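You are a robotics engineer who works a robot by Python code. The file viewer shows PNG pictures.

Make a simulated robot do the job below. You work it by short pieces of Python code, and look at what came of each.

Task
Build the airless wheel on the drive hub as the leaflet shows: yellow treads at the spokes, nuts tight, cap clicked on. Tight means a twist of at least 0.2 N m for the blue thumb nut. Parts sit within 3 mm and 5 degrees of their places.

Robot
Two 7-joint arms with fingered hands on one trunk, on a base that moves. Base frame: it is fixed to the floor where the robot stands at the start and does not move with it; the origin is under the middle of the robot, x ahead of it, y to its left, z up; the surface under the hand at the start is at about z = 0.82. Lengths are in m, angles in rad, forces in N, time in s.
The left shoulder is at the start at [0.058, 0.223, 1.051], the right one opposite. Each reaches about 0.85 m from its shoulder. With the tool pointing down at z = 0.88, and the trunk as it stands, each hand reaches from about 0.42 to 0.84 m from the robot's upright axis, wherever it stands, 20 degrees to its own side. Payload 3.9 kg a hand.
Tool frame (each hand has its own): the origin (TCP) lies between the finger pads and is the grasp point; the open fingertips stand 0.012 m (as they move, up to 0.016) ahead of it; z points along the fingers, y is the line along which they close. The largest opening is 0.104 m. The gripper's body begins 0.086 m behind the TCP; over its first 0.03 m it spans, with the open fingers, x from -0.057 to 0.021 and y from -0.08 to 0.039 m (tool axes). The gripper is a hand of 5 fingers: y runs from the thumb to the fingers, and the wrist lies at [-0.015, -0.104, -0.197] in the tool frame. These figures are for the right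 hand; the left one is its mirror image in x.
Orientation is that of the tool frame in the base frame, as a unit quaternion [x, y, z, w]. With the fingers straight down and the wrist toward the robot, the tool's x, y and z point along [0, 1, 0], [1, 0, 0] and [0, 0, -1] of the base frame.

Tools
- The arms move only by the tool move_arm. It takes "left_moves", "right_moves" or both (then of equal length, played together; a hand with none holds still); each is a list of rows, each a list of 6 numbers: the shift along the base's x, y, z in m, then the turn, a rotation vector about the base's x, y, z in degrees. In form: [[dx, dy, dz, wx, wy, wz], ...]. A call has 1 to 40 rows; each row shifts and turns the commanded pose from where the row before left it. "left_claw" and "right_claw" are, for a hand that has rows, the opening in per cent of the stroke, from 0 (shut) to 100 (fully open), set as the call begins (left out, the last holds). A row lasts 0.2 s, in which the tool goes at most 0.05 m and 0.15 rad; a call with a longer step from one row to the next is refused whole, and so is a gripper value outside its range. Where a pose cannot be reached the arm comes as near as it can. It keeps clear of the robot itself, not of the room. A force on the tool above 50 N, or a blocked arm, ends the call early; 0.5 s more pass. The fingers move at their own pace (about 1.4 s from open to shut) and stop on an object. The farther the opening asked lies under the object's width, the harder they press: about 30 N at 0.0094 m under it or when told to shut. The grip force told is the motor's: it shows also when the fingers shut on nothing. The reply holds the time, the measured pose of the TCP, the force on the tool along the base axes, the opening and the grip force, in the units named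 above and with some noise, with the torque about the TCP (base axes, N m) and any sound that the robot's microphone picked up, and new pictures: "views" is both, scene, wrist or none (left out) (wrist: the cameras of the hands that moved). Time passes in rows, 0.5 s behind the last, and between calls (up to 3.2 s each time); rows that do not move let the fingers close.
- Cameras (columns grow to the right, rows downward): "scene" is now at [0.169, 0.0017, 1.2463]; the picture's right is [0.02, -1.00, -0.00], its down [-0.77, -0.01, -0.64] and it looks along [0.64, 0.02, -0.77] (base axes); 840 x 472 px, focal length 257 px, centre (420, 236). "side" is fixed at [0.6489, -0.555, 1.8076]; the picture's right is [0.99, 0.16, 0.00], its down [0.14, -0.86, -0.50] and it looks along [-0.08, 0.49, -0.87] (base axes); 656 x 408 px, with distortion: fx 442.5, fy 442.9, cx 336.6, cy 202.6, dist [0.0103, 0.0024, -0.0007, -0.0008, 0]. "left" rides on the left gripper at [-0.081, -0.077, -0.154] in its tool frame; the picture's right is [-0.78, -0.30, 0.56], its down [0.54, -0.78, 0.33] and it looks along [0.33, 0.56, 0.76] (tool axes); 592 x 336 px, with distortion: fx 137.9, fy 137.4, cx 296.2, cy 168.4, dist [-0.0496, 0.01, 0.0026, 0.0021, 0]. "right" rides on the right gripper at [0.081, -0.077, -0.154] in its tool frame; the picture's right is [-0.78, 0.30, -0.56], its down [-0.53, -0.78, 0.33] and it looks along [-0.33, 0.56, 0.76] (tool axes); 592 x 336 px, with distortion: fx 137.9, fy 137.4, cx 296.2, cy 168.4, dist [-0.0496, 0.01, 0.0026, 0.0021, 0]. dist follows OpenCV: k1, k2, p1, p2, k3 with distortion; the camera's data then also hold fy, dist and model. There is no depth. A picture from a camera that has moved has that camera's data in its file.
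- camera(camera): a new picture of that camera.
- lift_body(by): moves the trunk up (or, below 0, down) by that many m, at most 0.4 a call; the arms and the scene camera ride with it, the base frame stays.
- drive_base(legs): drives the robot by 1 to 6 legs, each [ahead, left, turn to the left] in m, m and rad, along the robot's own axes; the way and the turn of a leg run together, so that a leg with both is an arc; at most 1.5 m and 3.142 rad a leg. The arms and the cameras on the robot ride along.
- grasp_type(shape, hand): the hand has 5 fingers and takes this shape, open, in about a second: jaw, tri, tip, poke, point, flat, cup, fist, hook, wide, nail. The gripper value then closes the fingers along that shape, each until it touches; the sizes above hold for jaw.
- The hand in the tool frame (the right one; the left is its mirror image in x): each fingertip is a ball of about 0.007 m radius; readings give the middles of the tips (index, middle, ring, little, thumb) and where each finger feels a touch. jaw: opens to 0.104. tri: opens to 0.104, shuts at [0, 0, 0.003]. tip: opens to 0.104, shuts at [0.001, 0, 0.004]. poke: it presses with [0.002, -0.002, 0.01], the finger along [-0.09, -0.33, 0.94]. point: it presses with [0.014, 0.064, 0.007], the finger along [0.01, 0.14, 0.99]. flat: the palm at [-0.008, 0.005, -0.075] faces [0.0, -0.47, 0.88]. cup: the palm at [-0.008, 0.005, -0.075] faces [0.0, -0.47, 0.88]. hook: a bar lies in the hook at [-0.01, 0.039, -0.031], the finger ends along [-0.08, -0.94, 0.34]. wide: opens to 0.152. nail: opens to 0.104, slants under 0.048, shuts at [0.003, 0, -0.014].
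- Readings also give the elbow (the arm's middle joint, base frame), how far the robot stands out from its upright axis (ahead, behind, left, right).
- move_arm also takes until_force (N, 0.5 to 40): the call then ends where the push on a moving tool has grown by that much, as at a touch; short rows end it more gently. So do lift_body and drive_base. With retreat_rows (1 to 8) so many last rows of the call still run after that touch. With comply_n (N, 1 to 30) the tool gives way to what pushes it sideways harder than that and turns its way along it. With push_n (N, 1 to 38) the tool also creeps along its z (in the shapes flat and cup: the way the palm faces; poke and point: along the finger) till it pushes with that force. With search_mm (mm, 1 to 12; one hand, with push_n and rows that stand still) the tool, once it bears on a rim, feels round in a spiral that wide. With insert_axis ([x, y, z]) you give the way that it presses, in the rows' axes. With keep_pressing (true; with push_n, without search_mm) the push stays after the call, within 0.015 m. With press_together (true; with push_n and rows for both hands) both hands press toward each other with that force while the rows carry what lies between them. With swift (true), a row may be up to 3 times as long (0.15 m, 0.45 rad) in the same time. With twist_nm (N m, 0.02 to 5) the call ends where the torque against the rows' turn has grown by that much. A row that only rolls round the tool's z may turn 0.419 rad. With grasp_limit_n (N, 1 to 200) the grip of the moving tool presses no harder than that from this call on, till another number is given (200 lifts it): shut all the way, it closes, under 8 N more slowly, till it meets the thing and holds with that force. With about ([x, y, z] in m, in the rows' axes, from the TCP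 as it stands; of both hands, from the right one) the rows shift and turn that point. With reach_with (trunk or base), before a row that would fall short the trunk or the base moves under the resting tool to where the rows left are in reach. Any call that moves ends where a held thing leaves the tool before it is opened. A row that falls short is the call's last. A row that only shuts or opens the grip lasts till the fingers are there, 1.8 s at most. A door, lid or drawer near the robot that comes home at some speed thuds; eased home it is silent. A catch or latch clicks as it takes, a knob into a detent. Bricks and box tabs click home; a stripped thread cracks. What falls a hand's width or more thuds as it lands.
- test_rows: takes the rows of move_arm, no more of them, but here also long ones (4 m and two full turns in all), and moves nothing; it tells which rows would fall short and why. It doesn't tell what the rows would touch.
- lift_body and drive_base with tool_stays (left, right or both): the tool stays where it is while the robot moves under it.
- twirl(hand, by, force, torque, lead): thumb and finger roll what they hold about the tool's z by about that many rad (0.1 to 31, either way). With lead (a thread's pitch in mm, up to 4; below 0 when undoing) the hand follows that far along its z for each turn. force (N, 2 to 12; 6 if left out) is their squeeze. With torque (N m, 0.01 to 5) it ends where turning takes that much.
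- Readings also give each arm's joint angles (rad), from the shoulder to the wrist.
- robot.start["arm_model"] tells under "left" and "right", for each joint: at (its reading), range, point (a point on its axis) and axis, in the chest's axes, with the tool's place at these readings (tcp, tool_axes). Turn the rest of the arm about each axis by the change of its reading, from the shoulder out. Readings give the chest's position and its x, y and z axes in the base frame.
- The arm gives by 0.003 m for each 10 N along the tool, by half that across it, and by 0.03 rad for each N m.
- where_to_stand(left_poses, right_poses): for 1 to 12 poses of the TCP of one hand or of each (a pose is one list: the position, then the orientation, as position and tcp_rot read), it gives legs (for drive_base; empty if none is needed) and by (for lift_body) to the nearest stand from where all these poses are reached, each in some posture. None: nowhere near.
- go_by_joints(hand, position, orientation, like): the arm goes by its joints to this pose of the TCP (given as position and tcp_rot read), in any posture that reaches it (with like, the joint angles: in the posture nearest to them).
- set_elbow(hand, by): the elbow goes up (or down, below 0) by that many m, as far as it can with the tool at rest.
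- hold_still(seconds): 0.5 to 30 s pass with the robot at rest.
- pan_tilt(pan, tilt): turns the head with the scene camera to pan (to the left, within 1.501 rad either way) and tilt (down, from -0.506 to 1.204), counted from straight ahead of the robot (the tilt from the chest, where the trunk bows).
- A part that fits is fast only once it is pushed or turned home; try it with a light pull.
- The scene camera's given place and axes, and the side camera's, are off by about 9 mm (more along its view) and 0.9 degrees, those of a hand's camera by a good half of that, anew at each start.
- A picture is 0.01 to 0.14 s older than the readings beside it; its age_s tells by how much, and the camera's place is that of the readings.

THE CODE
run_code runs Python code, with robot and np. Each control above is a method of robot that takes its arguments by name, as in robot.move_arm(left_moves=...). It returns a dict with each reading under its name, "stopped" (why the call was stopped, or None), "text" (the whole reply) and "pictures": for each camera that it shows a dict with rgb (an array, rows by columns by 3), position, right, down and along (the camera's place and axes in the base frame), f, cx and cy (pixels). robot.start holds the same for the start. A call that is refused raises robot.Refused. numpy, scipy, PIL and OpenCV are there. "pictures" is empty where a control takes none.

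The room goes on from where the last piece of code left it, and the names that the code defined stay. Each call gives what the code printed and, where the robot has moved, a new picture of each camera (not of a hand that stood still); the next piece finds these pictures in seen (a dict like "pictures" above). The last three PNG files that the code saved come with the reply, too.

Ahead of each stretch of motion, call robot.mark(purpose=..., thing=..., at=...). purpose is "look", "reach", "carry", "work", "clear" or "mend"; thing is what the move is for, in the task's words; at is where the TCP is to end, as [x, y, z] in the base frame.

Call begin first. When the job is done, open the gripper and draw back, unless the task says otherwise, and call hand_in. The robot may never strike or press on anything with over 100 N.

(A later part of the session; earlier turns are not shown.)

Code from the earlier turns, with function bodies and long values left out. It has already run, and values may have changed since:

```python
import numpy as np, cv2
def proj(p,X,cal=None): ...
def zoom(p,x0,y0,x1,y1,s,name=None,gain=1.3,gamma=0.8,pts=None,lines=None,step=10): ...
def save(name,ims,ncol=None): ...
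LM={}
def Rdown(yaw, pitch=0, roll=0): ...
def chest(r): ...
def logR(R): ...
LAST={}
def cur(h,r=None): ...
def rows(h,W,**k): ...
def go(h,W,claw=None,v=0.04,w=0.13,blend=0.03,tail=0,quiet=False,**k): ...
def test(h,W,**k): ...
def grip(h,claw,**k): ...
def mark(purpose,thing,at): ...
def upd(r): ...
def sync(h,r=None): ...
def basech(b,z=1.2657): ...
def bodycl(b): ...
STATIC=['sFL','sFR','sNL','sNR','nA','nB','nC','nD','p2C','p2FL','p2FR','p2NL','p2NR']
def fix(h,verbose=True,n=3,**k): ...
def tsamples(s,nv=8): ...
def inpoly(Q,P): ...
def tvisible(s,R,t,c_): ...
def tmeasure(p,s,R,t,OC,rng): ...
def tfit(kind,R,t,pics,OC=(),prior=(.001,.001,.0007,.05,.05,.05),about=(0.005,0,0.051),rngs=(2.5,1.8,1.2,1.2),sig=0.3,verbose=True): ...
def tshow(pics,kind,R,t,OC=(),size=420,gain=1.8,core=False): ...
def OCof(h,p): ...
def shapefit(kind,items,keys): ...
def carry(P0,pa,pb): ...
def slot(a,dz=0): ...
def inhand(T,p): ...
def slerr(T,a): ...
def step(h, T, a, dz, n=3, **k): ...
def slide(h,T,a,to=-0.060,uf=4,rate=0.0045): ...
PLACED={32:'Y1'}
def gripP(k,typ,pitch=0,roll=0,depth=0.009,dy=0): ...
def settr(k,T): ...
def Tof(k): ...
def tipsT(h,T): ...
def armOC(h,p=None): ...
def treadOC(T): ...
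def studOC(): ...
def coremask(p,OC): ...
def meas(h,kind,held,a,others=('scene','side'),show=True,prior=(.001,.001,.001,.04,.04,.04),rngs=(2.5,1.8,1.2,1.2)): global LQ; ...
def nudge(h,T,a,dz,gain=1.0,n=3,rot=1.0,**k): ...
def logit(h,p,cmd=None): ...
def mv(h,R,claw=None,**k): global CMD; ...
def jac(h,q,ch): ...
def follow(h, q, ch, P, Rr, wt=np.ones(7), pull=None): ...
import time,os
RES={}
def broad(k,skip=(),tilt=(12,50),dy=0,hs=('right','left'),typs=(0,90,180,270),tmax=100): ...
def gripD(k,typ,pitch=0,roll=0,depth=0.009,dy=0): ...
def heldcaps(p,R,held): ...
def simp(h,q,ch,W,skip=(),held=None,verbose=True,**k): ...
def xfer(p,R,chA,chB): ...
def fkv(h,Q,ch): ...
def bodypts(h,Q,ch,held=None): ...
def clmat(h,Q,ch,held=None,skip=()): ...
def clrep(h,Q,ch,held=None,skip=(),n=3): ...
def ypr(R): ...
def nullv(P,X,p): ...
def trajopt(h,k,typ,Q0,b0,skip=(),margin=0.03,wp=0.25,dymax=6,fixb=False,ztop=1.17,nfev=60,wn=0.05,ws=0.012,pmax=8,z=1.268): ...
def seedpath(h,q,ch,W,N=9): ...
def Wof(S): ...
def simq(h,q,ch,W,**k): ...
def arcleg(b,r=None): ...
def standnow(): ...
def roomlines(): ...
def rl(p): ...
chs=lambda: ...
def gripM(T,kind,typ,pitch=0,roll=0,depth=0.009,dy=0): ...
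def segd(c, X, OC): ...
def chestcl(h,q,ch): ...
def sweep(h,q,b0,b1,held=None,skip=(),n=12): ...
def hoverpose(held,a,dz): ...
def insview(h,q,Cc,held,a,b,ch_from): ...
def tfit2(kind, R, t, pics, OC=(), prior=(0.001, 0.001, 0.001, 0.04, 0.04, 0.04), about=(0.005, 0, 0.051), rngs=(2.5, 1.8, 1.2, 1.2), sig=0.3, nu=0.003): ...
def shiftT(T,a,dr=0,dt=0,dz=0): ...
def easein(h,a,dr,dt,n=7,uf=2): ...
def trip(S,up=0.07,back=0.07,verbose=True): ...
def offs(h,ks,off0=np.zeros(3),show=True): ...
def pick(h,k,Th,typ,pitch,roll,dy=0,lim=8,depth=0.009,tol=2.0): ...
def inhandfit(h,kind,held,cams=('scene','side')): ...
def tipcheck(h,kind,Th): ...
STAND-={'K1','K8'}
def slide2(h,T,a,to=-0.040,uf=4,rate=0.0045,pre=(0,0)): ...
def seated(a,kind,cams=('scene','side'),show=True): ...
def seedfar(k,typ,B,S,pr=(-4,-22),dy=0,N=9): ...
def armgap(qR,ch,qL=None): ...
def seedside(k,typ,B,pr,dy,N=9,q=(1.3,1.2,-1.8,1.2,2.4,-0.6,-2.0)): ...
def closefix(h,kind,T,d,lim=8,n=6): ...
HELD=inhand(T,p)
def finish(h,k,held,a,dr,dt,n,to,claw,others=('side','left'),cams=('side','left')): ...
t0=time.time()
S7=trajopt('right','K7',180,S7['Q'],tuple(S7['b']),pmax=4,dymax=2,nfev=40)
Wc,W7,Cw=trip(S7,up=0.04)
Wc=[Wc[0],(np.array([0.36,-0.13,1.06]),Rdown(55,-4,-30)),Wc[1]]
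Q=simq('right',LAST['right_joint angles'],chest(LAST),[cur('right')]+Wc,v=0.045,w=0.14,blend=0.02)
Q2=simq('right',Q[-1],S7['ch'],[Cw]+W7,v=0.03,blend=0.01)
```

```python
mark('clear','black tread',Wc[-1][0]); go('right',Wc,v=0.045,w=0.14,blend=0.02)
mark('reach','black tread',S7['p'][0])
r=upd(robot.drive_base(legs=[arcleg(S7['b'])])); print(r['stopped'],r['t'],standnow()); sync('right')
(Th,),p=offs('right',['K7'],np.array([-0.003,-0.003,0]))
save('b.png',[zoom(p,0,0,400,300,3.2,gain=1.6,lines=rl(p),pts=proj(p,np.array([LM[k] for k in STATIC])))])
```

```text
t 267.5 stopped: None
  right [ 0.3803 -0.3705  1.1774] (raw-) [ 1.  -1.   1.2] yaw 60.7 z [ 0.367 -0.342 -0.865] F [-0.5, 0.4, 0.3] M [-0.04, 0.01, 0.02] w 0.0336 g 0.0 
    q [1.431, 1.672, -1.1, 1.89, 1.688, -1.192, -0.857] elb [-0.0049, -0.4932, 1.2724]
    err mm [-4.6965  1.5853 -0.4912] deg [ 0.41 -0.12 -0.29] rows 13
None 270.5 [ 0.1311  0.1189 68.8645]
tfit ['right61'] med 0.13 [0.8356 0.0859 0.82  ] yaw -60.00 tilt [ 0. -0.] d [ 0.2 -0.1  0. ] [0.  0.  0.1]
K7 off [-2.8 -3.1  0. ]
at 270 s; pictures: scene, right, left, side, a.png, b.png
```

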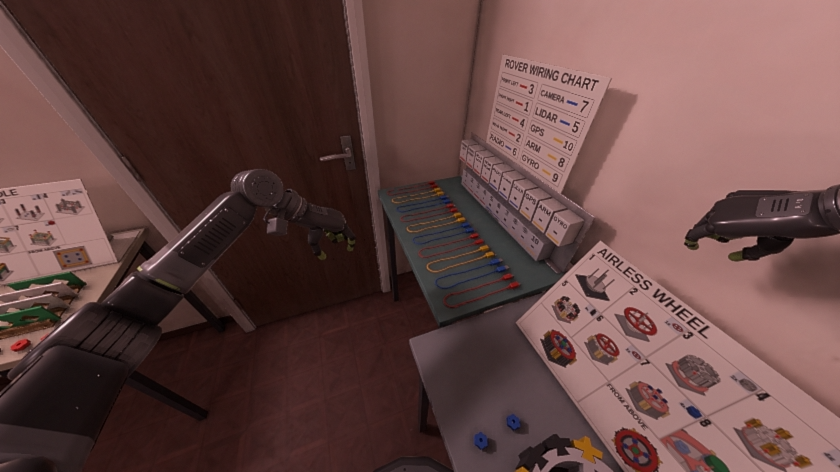

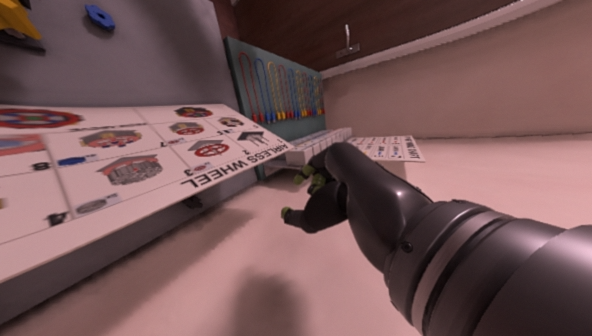

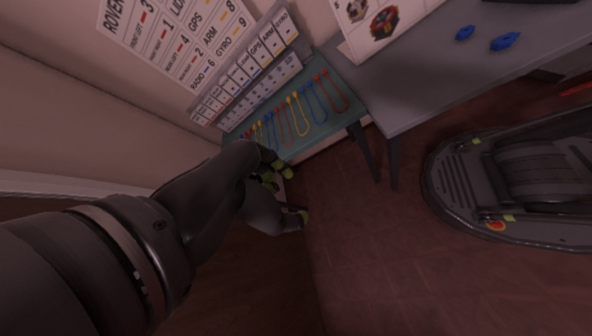

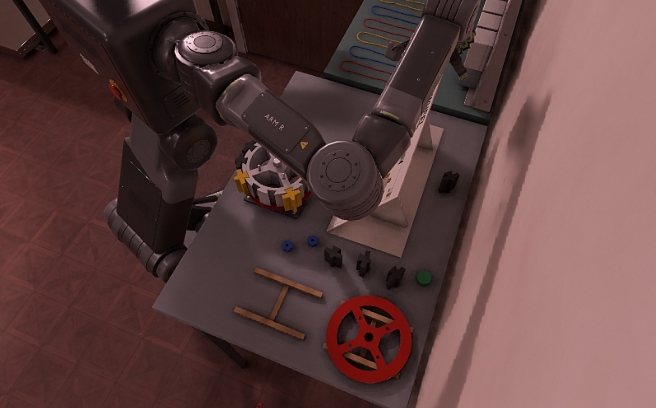

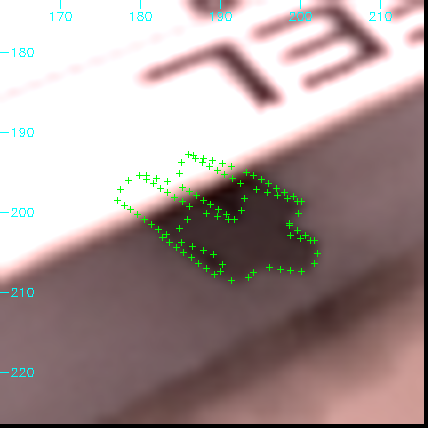

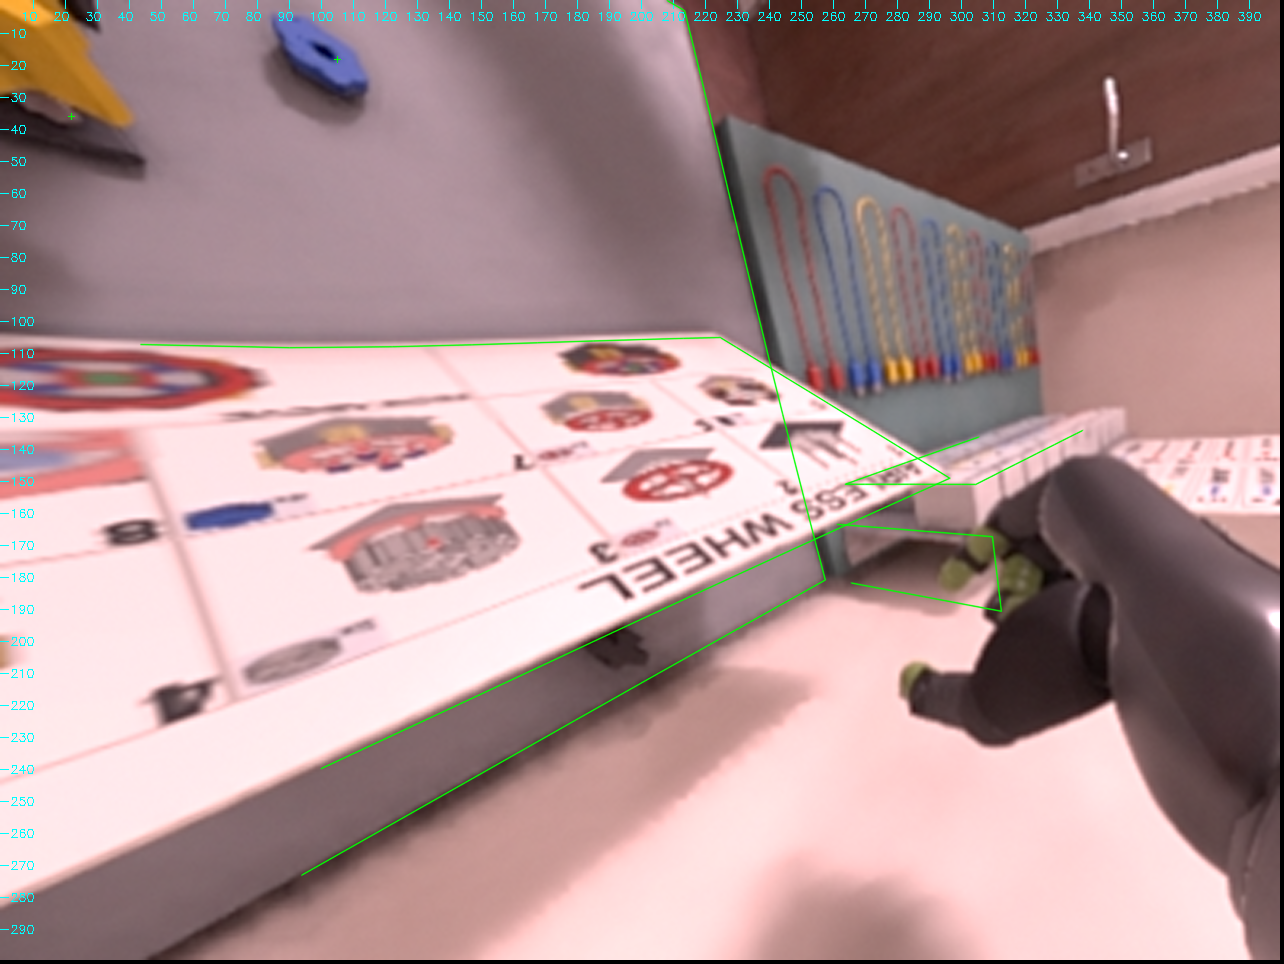

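```python
OFF=np.array([-0.0028,-0.003,0]); Wi=[(p_+OFF,R) for p_,R in W7]
Q2=simq('right',LAST['right_joint angles'],chest(LAST),[cur('right')]+Wi,v=0.03,blend=0.01); m=clmat('right',Q2,chs(),None,('K7',))[0].min(); print(m)
if m>0.016:
    go('right',Wi[:-1],claw=42,v=0.024,w=0.1,blend=0.008)
    clrep('right',[LAST['right_joint angles']],chs(),None,('K7',),4)
    (Th,),p=offs('right',['K7'],OFF); print(tipsT('right',Th))
```

```text
0.017705315584729465
t 274.8 stopped: None
  right [0.8312 0.0835 0.8962] (raw-) [0.8 0.3 1.8] yaw 117.7 z [ 0.414  0.138 -0.9  ] F [-0.1, 0.7, 0.7] M [0.01, 0.02, -0.04] w 0.0411 g 0.1 
    q [0.824, 1.592, -1.422, 1.468, 2.499, -0.555, -2.026] elb [0.6248, -0.1994, 1.256]
    err mm [-1.7059  0.0857 -1.786 ] deg [ 0.11 -0.21  0.11] rows 20
[0.797 0.265 0.899] ypr [118.  -4. -26.] [ 0.82  1.59 -1.42  1.47  2.5  -0.56 -2.03] [(21, 'wall', 'wrist'), (24, 'strut', 'cam'), (29, 'leaf', 'fore'), (29, 'leaf', 'cam')]
tfit ['right67'] med 0.23 [0.8339 0.0848 0.82  ] yaw -59.69 tilt [-0.  0.] d [-1.7 -1.2 -0. ] [-0.  -0.   0.4]
K7 off [-4.5 -4.2 -0. ]
[[-27.9, -0.3, 70.4], [29.6, -3.2, 75.7]]
at 275 s; pictures: scene, right, side, a.png
```

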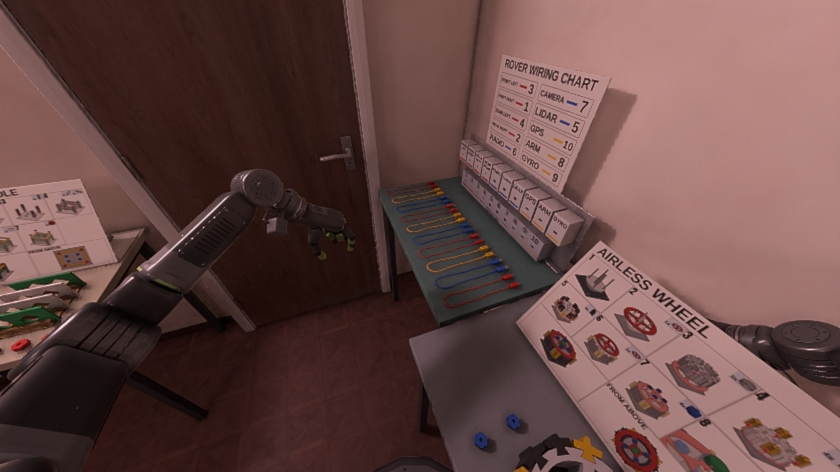

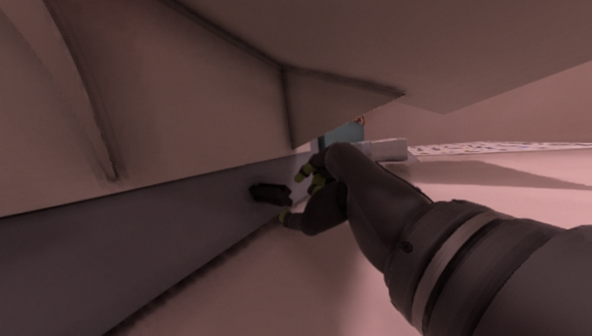

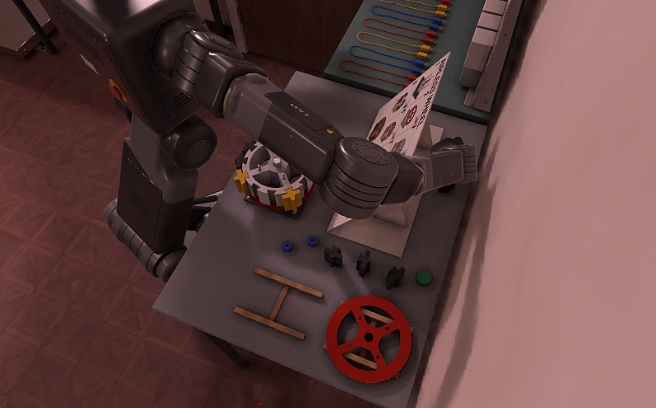

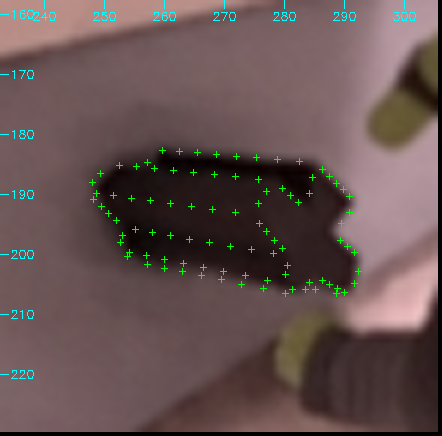

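```python
OFF=np.r_[(Th[1]-Tof('K7')[1])[:2]*0.6+OFF[:2]*0.4,0]
G=gripM(Th,'K',180,-3.5,-25.5,depth=0.0105,dy=-1); Q=simq('right',LAST['right_joint angles'],chest(LAST),[cur('right'),G],v=0.008,w=0.04); m=clrep('right',Q[-1:],chs(),None,('K7',),4)
if m>0.013: HELD,T2=pick('right','K7',Th,180,-3.5,-25.5,dy=-1,depth=0.0105,tol=0.3)
```

```text
[0.799 0.266 0.873] ypr [119.  -4. -26.] [ 0.79  1.53 -1.45  1.38  2.64 -0.57 -2.2 ] [(16, 'wall', 'wrist'), (19, 'leaf', 'fore'), (25, 'strut', 'cam'), (27, 'wall', 'flange')]
t 276.2 stopped: None
  right [0.8342 0.0822 0.8745] (raw-) [0.1 0.2 1.3] yaw 119.0 z [ 0.399  0.154 -0.904] F [-0.1, 0.0, -0.3] M [0.01, 0.01, -0.02] w 0.0411 g 0.0 
    q [0.794, 1.539, -1.442, 1.384, 2.618, -0.576, -2.166] elb [0.6302, -0.1922, 1.2476]
    err mm [0.3337 0.2219 1.9214] deg [-0.4   0.27 -0.35] rows 5
tfit ['right58'] med 0.24 [0.835  0.0857 0.82  ] yaw -60.12 tilt [-0.  0.] d [ 1.1  0.9 -0. ] [ 0.  -0.  -0.4]
[[-25.2, -0.6, 49.2], [32.4, -1.9, 53.7]] err [ 0.3 -1.3  1.9]
at 276 s; pictures: scene, right, side, a.png
```

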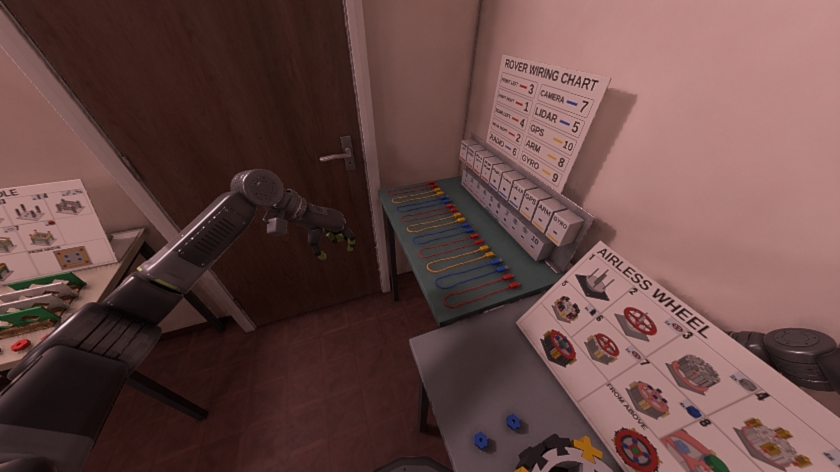

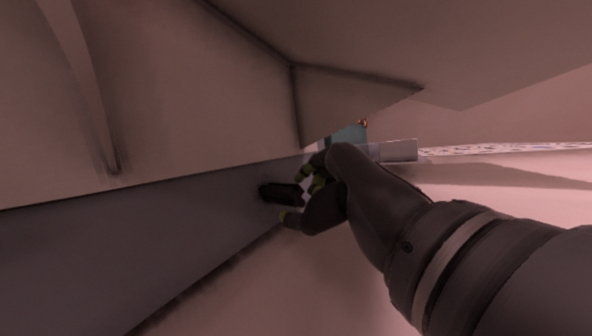

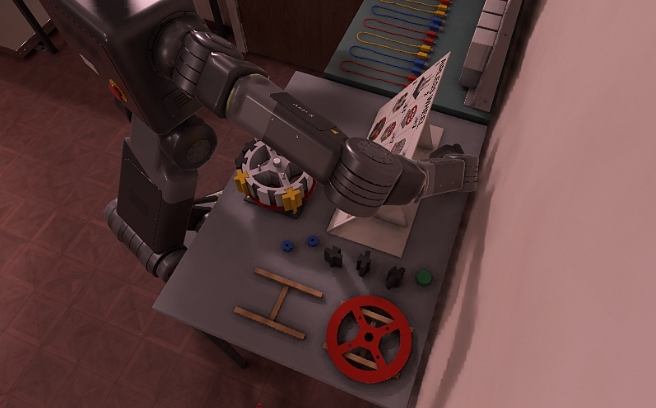

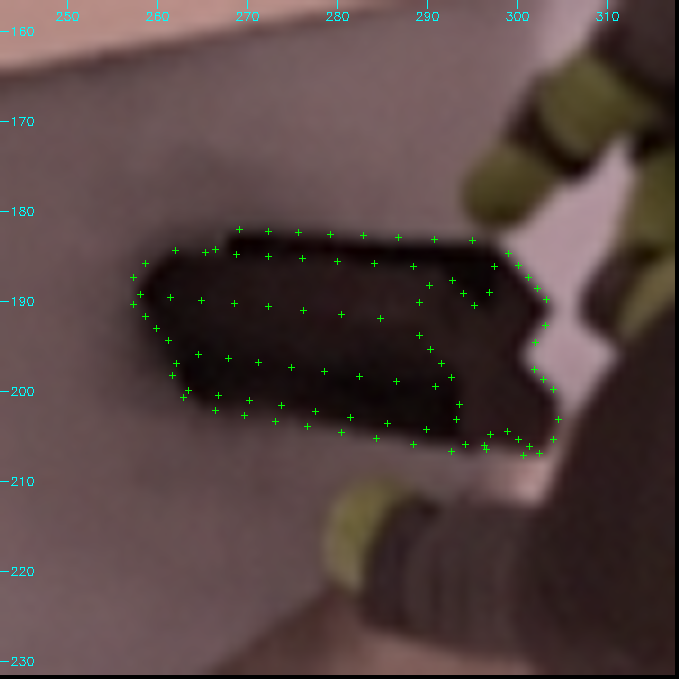

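```python
HELD,T2=closefix('right','K',T2,(0,1.3,-1.6))
```

```text
t 278.0 stopped: None
  right [0.8343 0.0828 0.8729] (raw-) [0.9 0.3 1. ] yaw 119.0 z [ 0.4    0.156 -0.903] F [-0.2, -0.8, 0.2] M [0.01, 0.0, -0.02] w 0.0237 g 7.8 
    q [0.792, 1.534, -1.442, 1.377, 2.621, -0.576, -2.171] elb [0.6309, -0.1898, 1.2443]
  * right_mean force [0.05, 0.03, 0.15]
  * right_touch [[0.0003, 0.0165, 0.0045], None, None, None, [0.0005, -0.0132, 0.0035]]
[[-0.0001, 0.0199, 0.0045], [-0.0074, -0.0031, -0.0547], [-0.0255, -0.007, -0.0612], [-0.0361, -0.0078, -0.0685], [0.0002, -0.0188, 0.0033]]
tfit ['right51'] med 0.18 [0.8349 0.0872 0.82  ] yaw -59.97 tilt [-0.22  0.09] d [-0.3  1.6  0. ] [-0.1 -0.2  0.1]
[[-15.9, -0.2, 47.6], [22.7, -1.7, 50.9]]
at 278 s; pictures: scene, right, side, a.png
```

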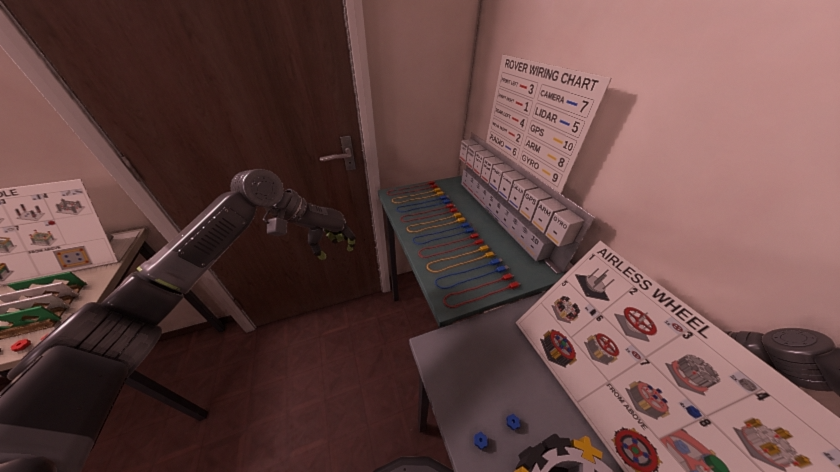

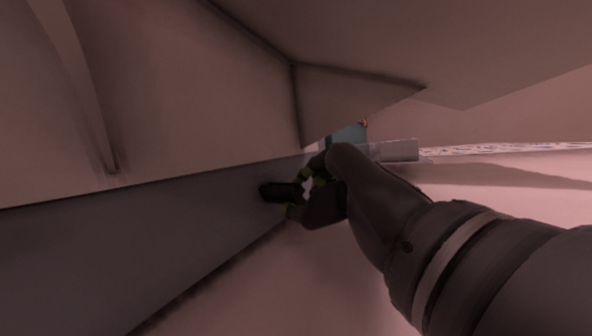

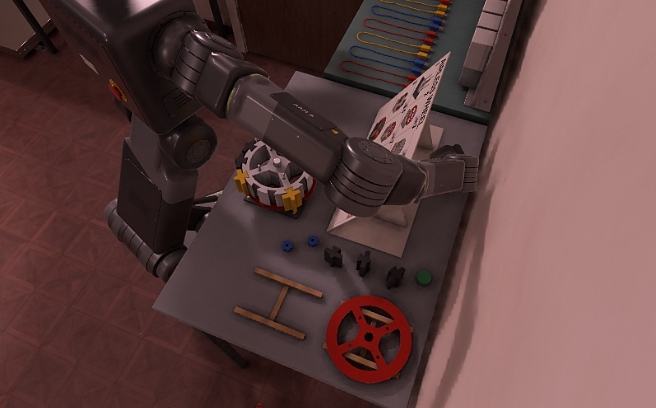

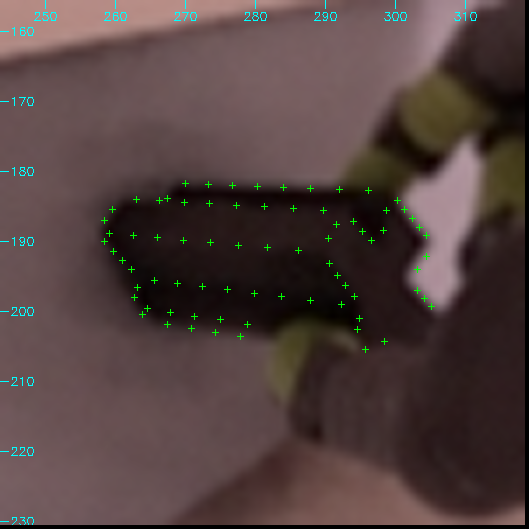

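```python
Wx=[(p_+OFF,R) for p_,R in W7[-2::-1]]+[(Cw[0]+OFF+[0,0,0.01],Cw[1])]
Q=simq('right',LAST['right_joint angles'],chest(LAST),[cur('right')]+Wx,v=0.025,w=0.1,blend=0.008); m=clmat('right',Q,chs(),HELD,('K7',))[0].min(); print(m)
for b in((-0.05,0.02,12),(-0.07,0.0,12),(-0.06,-0.03,20),(-0.06,0.05,5)):
    Qi,d=insview('right',Q[-1],Wx[-1],HELD,242,b,chest(LAST)); print(d,Qi[:,3].max().round(2),sweep('right',Q[-1],standnow(),b,HELD,('K7',)),sweep('left',LAST['left_joint angles'],standnow(),b),armgap(Qi[-1],basech(b,1.268)))
H=hoverpose(HELD,242,0.007); mark('carry','black tread',H[0])
if m>0.013:
    r=go('right',Wx,v=0.025,w=0.1,blend=0.008); STAND.discard('K7'); print(r['right_touch'])
```

```text
0.015977525342952638
{'b': (-0.05, 0.02, 12), 'q': array([ 1.08,  0.72, -1.35,  2.18,  0.65, -1.23,  0.23]), 'err': np.float64(0.0), 'scene': np.int64(7), 'side': np.int64(8), 'chest': 0.121, 'cl': np.float64(0.056)} 2.3 [0.042 0.031] [0.121 0.031] 0.21
{'b': (-0.07, 0.0, 12), 'q': array([ 1.1 ,  0.65, -1.35,  2.08,  0.67, -1.21,  0.19]), 'err': np.float64(0.0), 'scene': np.int64(7), 'side': np.int64(8), 'chest': 0.139, 'cl': np.float64(0.058)} 2.24 [0.041 0.031] [0.106 0.031] 0.185
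{'b': (-0.06, -0.03, 20), 'q': array([ 1.08,  0.71, -1.35,  2.16,  0.61, -1.3 ,  0.34]), 'err': np.float64(0.0), 'scene': np.int64(6), 'side': np.int64(8), 'chest': 0.131, 'cl': np.float64(0.059)} 2.28 [0.041 0.031] [0.129 0.031] 0.214
{'b': (-0.06, 0.05, 5), 'q': array([ 1.09,  0.67, -1.34,  2.1 ,  0.73, -1.15,  0.07]), 'err': np.float64(0.0), 'scene': np.int64(7), 'side': np.int64(8), 'chest': 0.132, 'cl': np.float64(0.059)} 2.25 [0.043 0.031] [0.105 0.031] 0.189
t 282.7 stopped: None
  right [0.7854 0.1508 1.1912] (raw-) [-0.   0.1  0.9] yaw 108.7 z [ 0.506  0.045 -0.861] F [-1.2, -1.6, -0.1] M [0.01, 0.02, -0.04] w 0.0237 g 8.1 
    q [1.269, 1.628, -0.887, 1.857, 1.696, -1.243, -0.867] elb [0.6203, -0.2105, 1.2763]
  * right_touch [[-0.0002, 0.0159, 0.0037], None, None, None, [-0.0005, -0.013, 0.0028]]
    err mm [ 3.5971 -0.7355  1.196 ] deg [ 0.22 -0.19 -0.02] rows 21
[[-0.0002, 0.0159, 0.0037], None, None, None, [-0.0005, -0.013, 0.0028]]
at 283 s; pictures: scene, right, side
```

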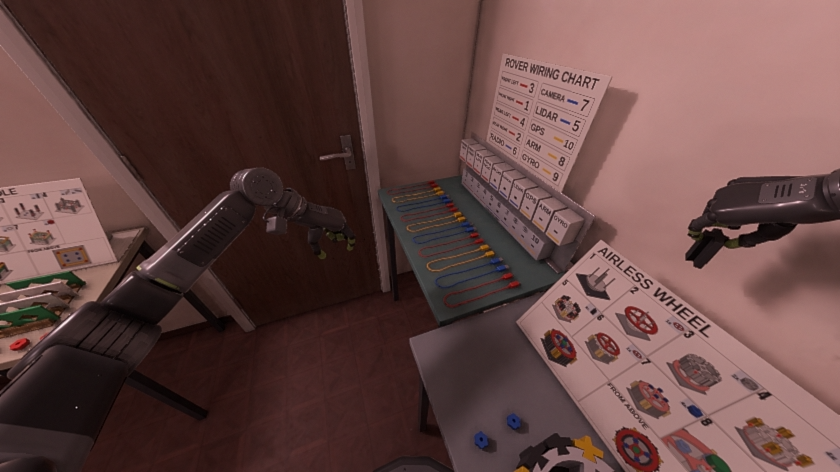

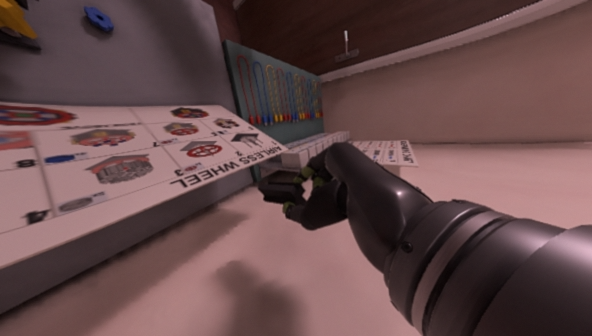

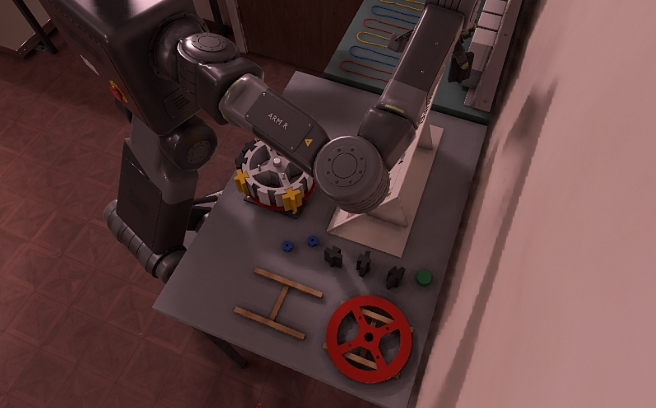

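```python
H0=HELD; HELD=inhandfit('right','K',HELD); print(np.degrees(logR(HELD[0]@H0[0].T)))
r=upd(robot.drive_base(legs=[arcleg((-0.045,0.02,14))])); print(r['stopped'],r['t'],standnow(),r['right_gripper_width'],r['right_grip_force'])
H0=HELD; HELD=inhandfit('right','K',HELD); print(np.degrees(logR(HELD[0]@H0[0].T)))
```

```text
loc right ['nA'] edges 0 med 0.17 [-0.8  1.  -0.1  0.3  0.4  1.6]
tfit2 ['right64', 'scene71', 'side44'] med 0.25 d [-0.   0.7 -0.3] [-0.6  0.1 -0.6] shift [ 2.7 -0.8  1.2 -0.4  2.   1.2]
[[-15.2, -0.6, 48.1], [23.4, -1.7, 51.0]]
[0.776  0.4009 0.1985]
None 285.7 [-0.0499  0.0175 13.6313] 0.0237 7.9
loc right ['sFR', 'sNR', 'nC', 'nD', 'p2C'] edges 158 med 0.33 [ 0.3  0.7  0.6  1.2 -0.1  0. ]
tfit2 ['right62', 'scene68', 'side75'] med 0.18 d [ 0.  -0.3 -0.6] [ 0.9  0.2 -0.7] shift [ 0.2 -2.7  0.2 -2.8 -0.   1. ]
[[-15.3, -1.0, 48.5], [23.3, -3.3, 50.9]]
[-0.1979  0.7412  0.8603]
at 286 s; pictures: scene, right, left, side, a.png
```

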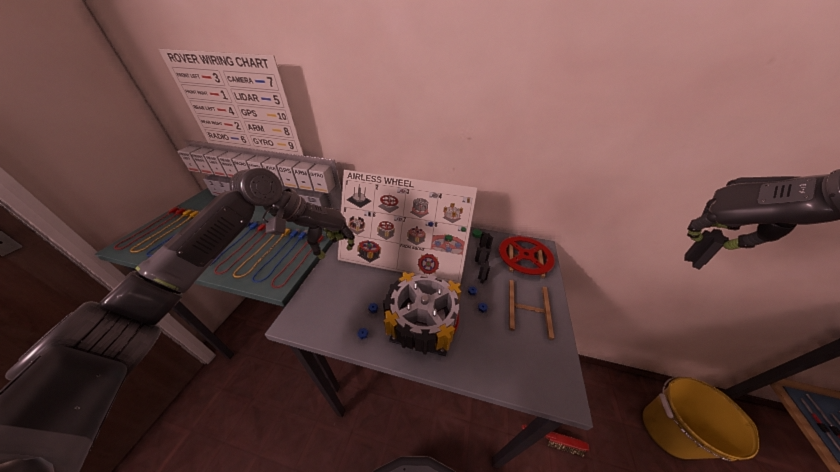

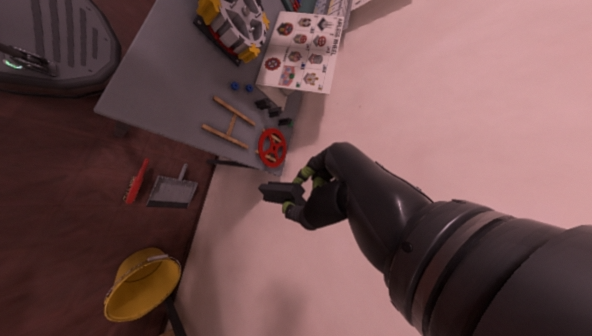

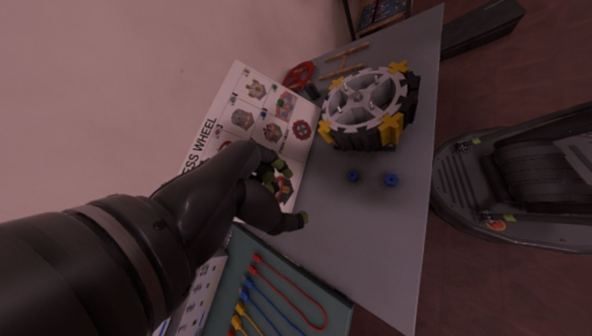

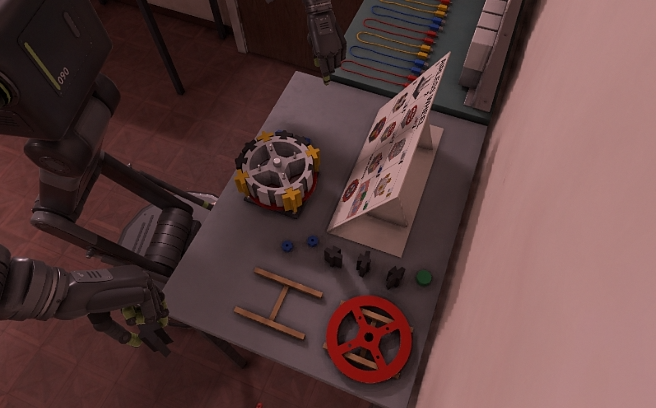

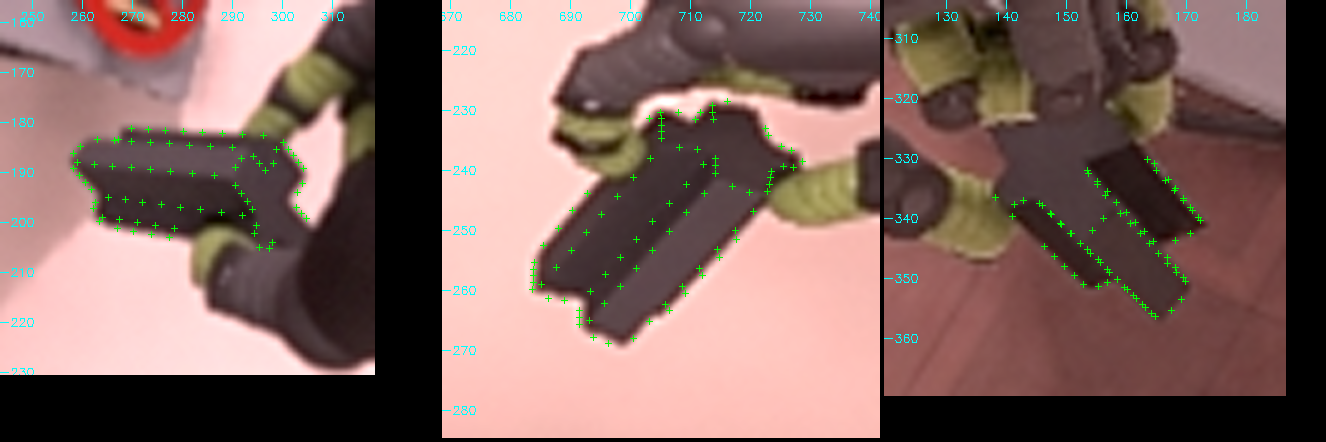

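```python
def carryto(h,held,a,via=(),others=('scene','side','left'),dz=0.006,up=0.04,v=0.042):
    H=hoverpose(held,a,dz); W=list(via)+[(H[0]+[0,0,up],H[1]),H]
    Q=simq(h,LAST[h+'_joint angles'],chest(LAST),[cur(h)]+W,v=v,blend=0.012); m=clmat(h,Q[1:-3],chest(LAST),held)[0].min(); r=robot.test_rows(**{h+'_moves':rows(h,W,v=v,blend=0.012)})
    print('clear',m.round(3),Q[-1].round(2),r['text'][:200])
    if m>0.004 and 'every row is in reach' in r['text']:
        mark('carry','black tread',H[0]); go(h,W,v=v,blend=0.012)
        T,p=meas(h,'K',held,a,others=others,prior=(.002,.002,.001,.04,.04,.04)); print(tipsT(h,T)); return T,p
T,p=carryto('right',HELD,242)
```

```text
clear 0.045 [ 1.01  0.73 -1.27  2.22  0.63 -1.28  0.19] every row is in reach
right fingertips at the last pose, as now bent (base frame): [[0.379, -0.039, 0.982], [0.352, -0.046, 1.043], [0.362, -0.053, 1.057], [0.37, -0.057, 1.067], [0.36, -0.073, 0.985]
t 289.4 stopped: None
  right [ 0.368  -0.0568  0.9862] (raw-) [-0.1 -0.6  0.9] yaw 62.7 z [ 0.369 -0.254 -0.894] F [0.1, -0.3, -0.5] M [-0.01, 0.02, -0.01] w 0.0237 g 8.3 
    q [1.011, 0.745, -1.257, 2.244, 0.635, -1.295, 0.185] elb [0.1932, -0.3957, 1.1307]
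  * right_touch [[0.0004, 0.0154, 0.0039], None, None, None, [0.0004, -0.0129, 0.0033]]
    err mm [-2.3709 -1.9879  0.1928] deg [-0.32 -0.13  0.25] rows 14
loc right ['nB', 'nD', 'p2C'] edges 89 med 0.19 [ 0.2  0.2  1.9  1.6 -0.6  0.2]
 kept  rad 1.87 tan -0.56 z 7.4 | tilt-rad-axis 0.2 tilt-tan-axis -0.1 yaw 0.2
 hand  rad 1.96 tan 0.73 z 7.1 | tilt-rad-axis 1.0 tilt-tan-axis -0.3 yaw 0.4
 all   rad 2.84 tan -1.25 z 8.8 | tilt-rad-axis 0.0 tilt-tan-axis -0.9 yaw 0.9
   scene rad 2.55 tan -0.78 z 8.8 | t 48
   side rad 2.45 tan -1.52 z 8.8 | t 72
   left rad 3.25 tan -1.14 z 8.8 | t 44
   right rad 3.52 tan -2.10 z 8.8 | t
[[-15.7, -0.3, 47.2], [23.0, -1.6, 50.2]]
at 289 s; pictures: scene, right, side, a.png
```

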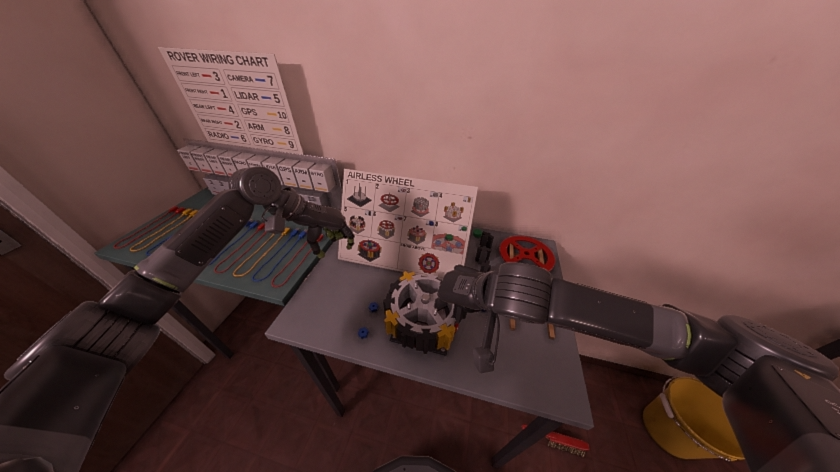

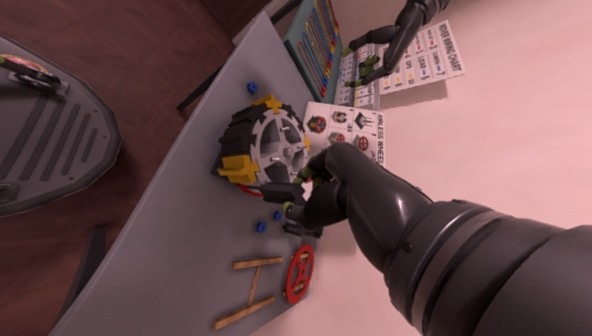

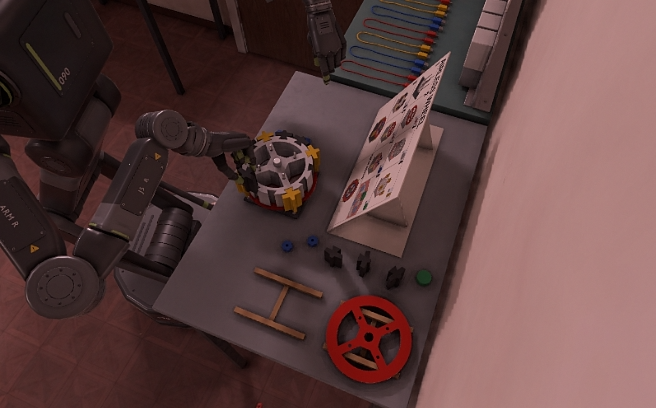

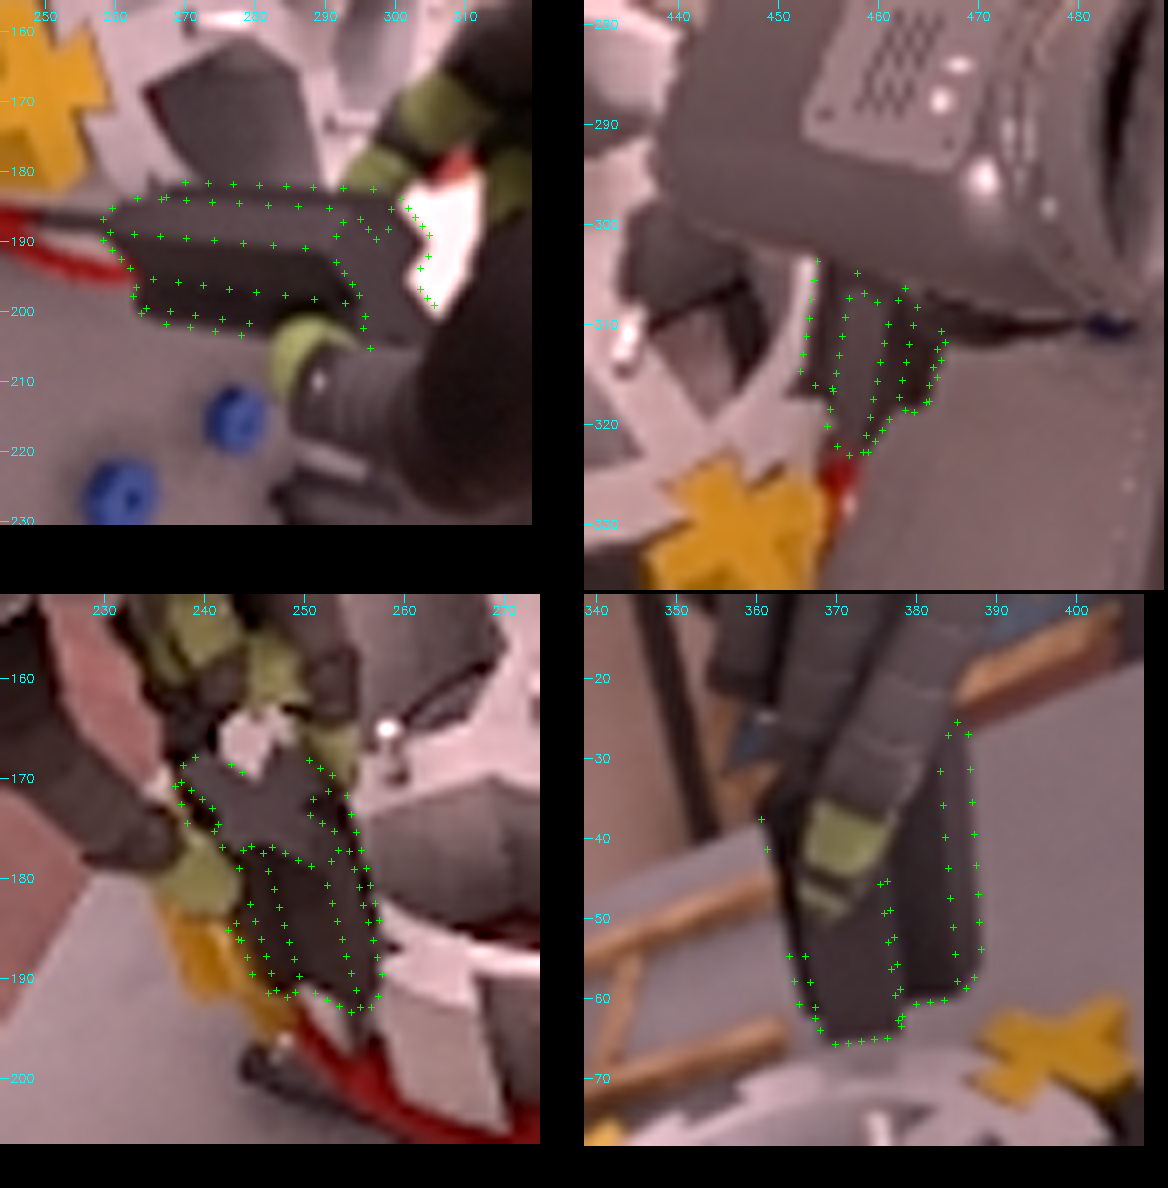

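```python
HELD=inhand(T,p); nudge('right',shiftT(T,242,-0.5,0.1),242,0.0025,gain=0.8,rot=0)
T,p=meas('right','K',HELD,242,others=('scene','side','left'),show=False)
```

```text
t 290.3 stopped: None
  right [ 0.3696 -0.0537  0.9787] (raw-) [ 0.4 -0.7  0.9] yaw 62.7 z [ 0.368 -0.254 -0.894] F [0.2, 0.8, -0.6] M [0.01, -0.02, -0.01] w 0.0237 g 7.5 
    q [0.995, 0.74, -1.265, 2.229, 0.614, -1.281, 0.183] elb [0.1954, -0.396, 1.1285]
  * right_touch [[0.0001, 0.0156, 0.0037], None, None, None, [0.0004, -0.0134, 0.0035]]
loc right ['nB', 'nD', 'p2C'] edges 75 med 0.23 [1.7 0.8 0.8 0.8 0.6 0.4]
 kept  rad 0.11 tan -0.85 z 0.7 | tilt-rad-axis 0.0 tilt-tan-axis -0.8 yaw 1.0
 hand  rad -0.35 tan -0.10 z 0.0 | tilt-rad-axis 0.6 tilt-tan-axis -0.0 yaw 0.5
 all   rad 0.08 tan -1.00 z 0.4 | tilt-rad-axis 0.0 tilt-tan-axis -0.3 yaw 0.9
   scene rad 0.02 tan -0.42 z 0.4 | t 49
   side rad -0.14 tan -1.14 z 0.4 |  76
   left rad 0.42 tan -0.98 z 0.4 | t 47
   right rad 0.06 tan -0.97 z 0.4 | t
at 290 s; pictures: scene, right, side
```

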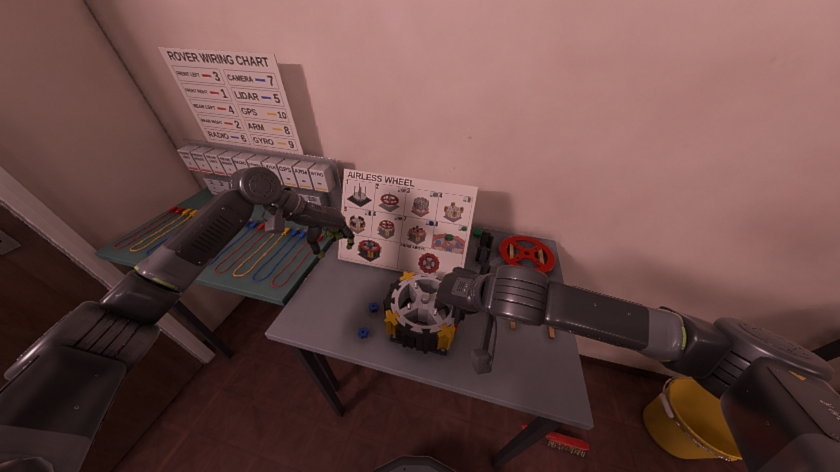

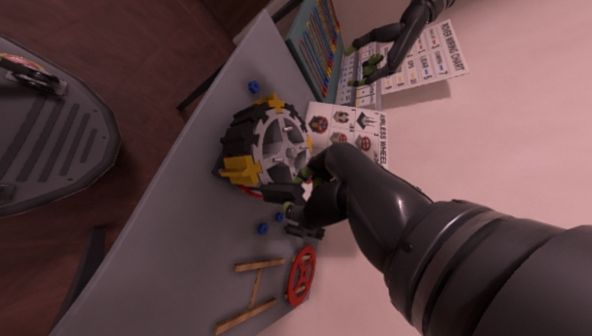

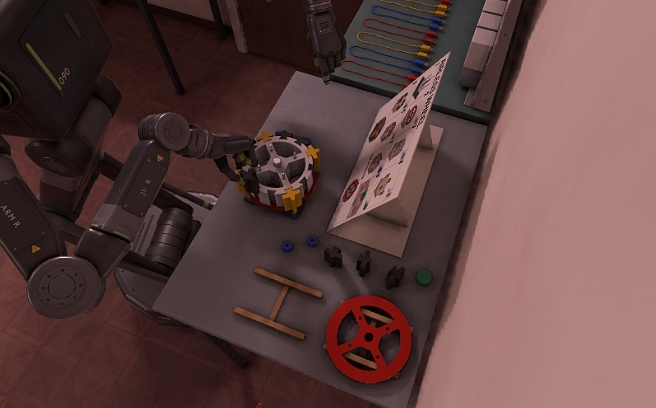

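```python
T,p=finish('right','K7',HELD,242,0.2,0.8,7,-0.036,34,others=('scene','side','left'),cams=('scene','side'))
```

```text
t 292.3 stopped: stopped in row 7 (right hand): the force on the tool changed by as much as was asked; the commanded pose now lies on the row's line, as far along as the tool got
  right [ 0.3708 -0.0553  0.9762] (raw-) [-0.2 -1.1  0.7] yaw 62.6 z [ 0.369 -0.253 -0.895] F [-0.5, 1.5, 0.2] M [0.03, -0.02, 0.0] w 0.0236 g 7.8 
    q [0.991, 0.742, -1.265, 2.225, 0.611, -1.276, 0.182] elb [0.1922, -0.396, 1.1226]
  * right_touch [[0.0007, 0.0157, 0.0036], None, None, None, [-0.0003, -0.0136, 0.003]]
loc right ['nB', 'nC', 'nD', 'p2C'] edges 76 med 0.25 [ 0.6  1.6  0.7  1.3 -0.3 -0. ]
 kept  rad 0.40 tan 0.57 z -1.1 | tilt-rad-axis 0.1 tilt-tan-axis -0.8 yaw 0.9
 hand  rad -0.33 tan 3.03 z -1.4 | tilt-rad-axis 2.5 tilt-tan-axis 0.2 yaw 0.7
 all   rad -0.15 tan 2.74 z -0.6 | tilt-rad-axis 2.5 tilt-tan-axis -0.1 yaw 1.4
   scene rad -0.12 tan 2.97 z -0.6 |  44
   side rad -0.59 tan 2.63 z -0.6 |  70
   left rad 0.59 tan 3.00 z -0.6 | t 48
   right rad 0.50 tan 1.55 z -0.6 | t
[[-15.7, -0.4, 46.7], [23.0, -1.9, 50.2]]
at 292 s; pictures: scene, side, a.png
```

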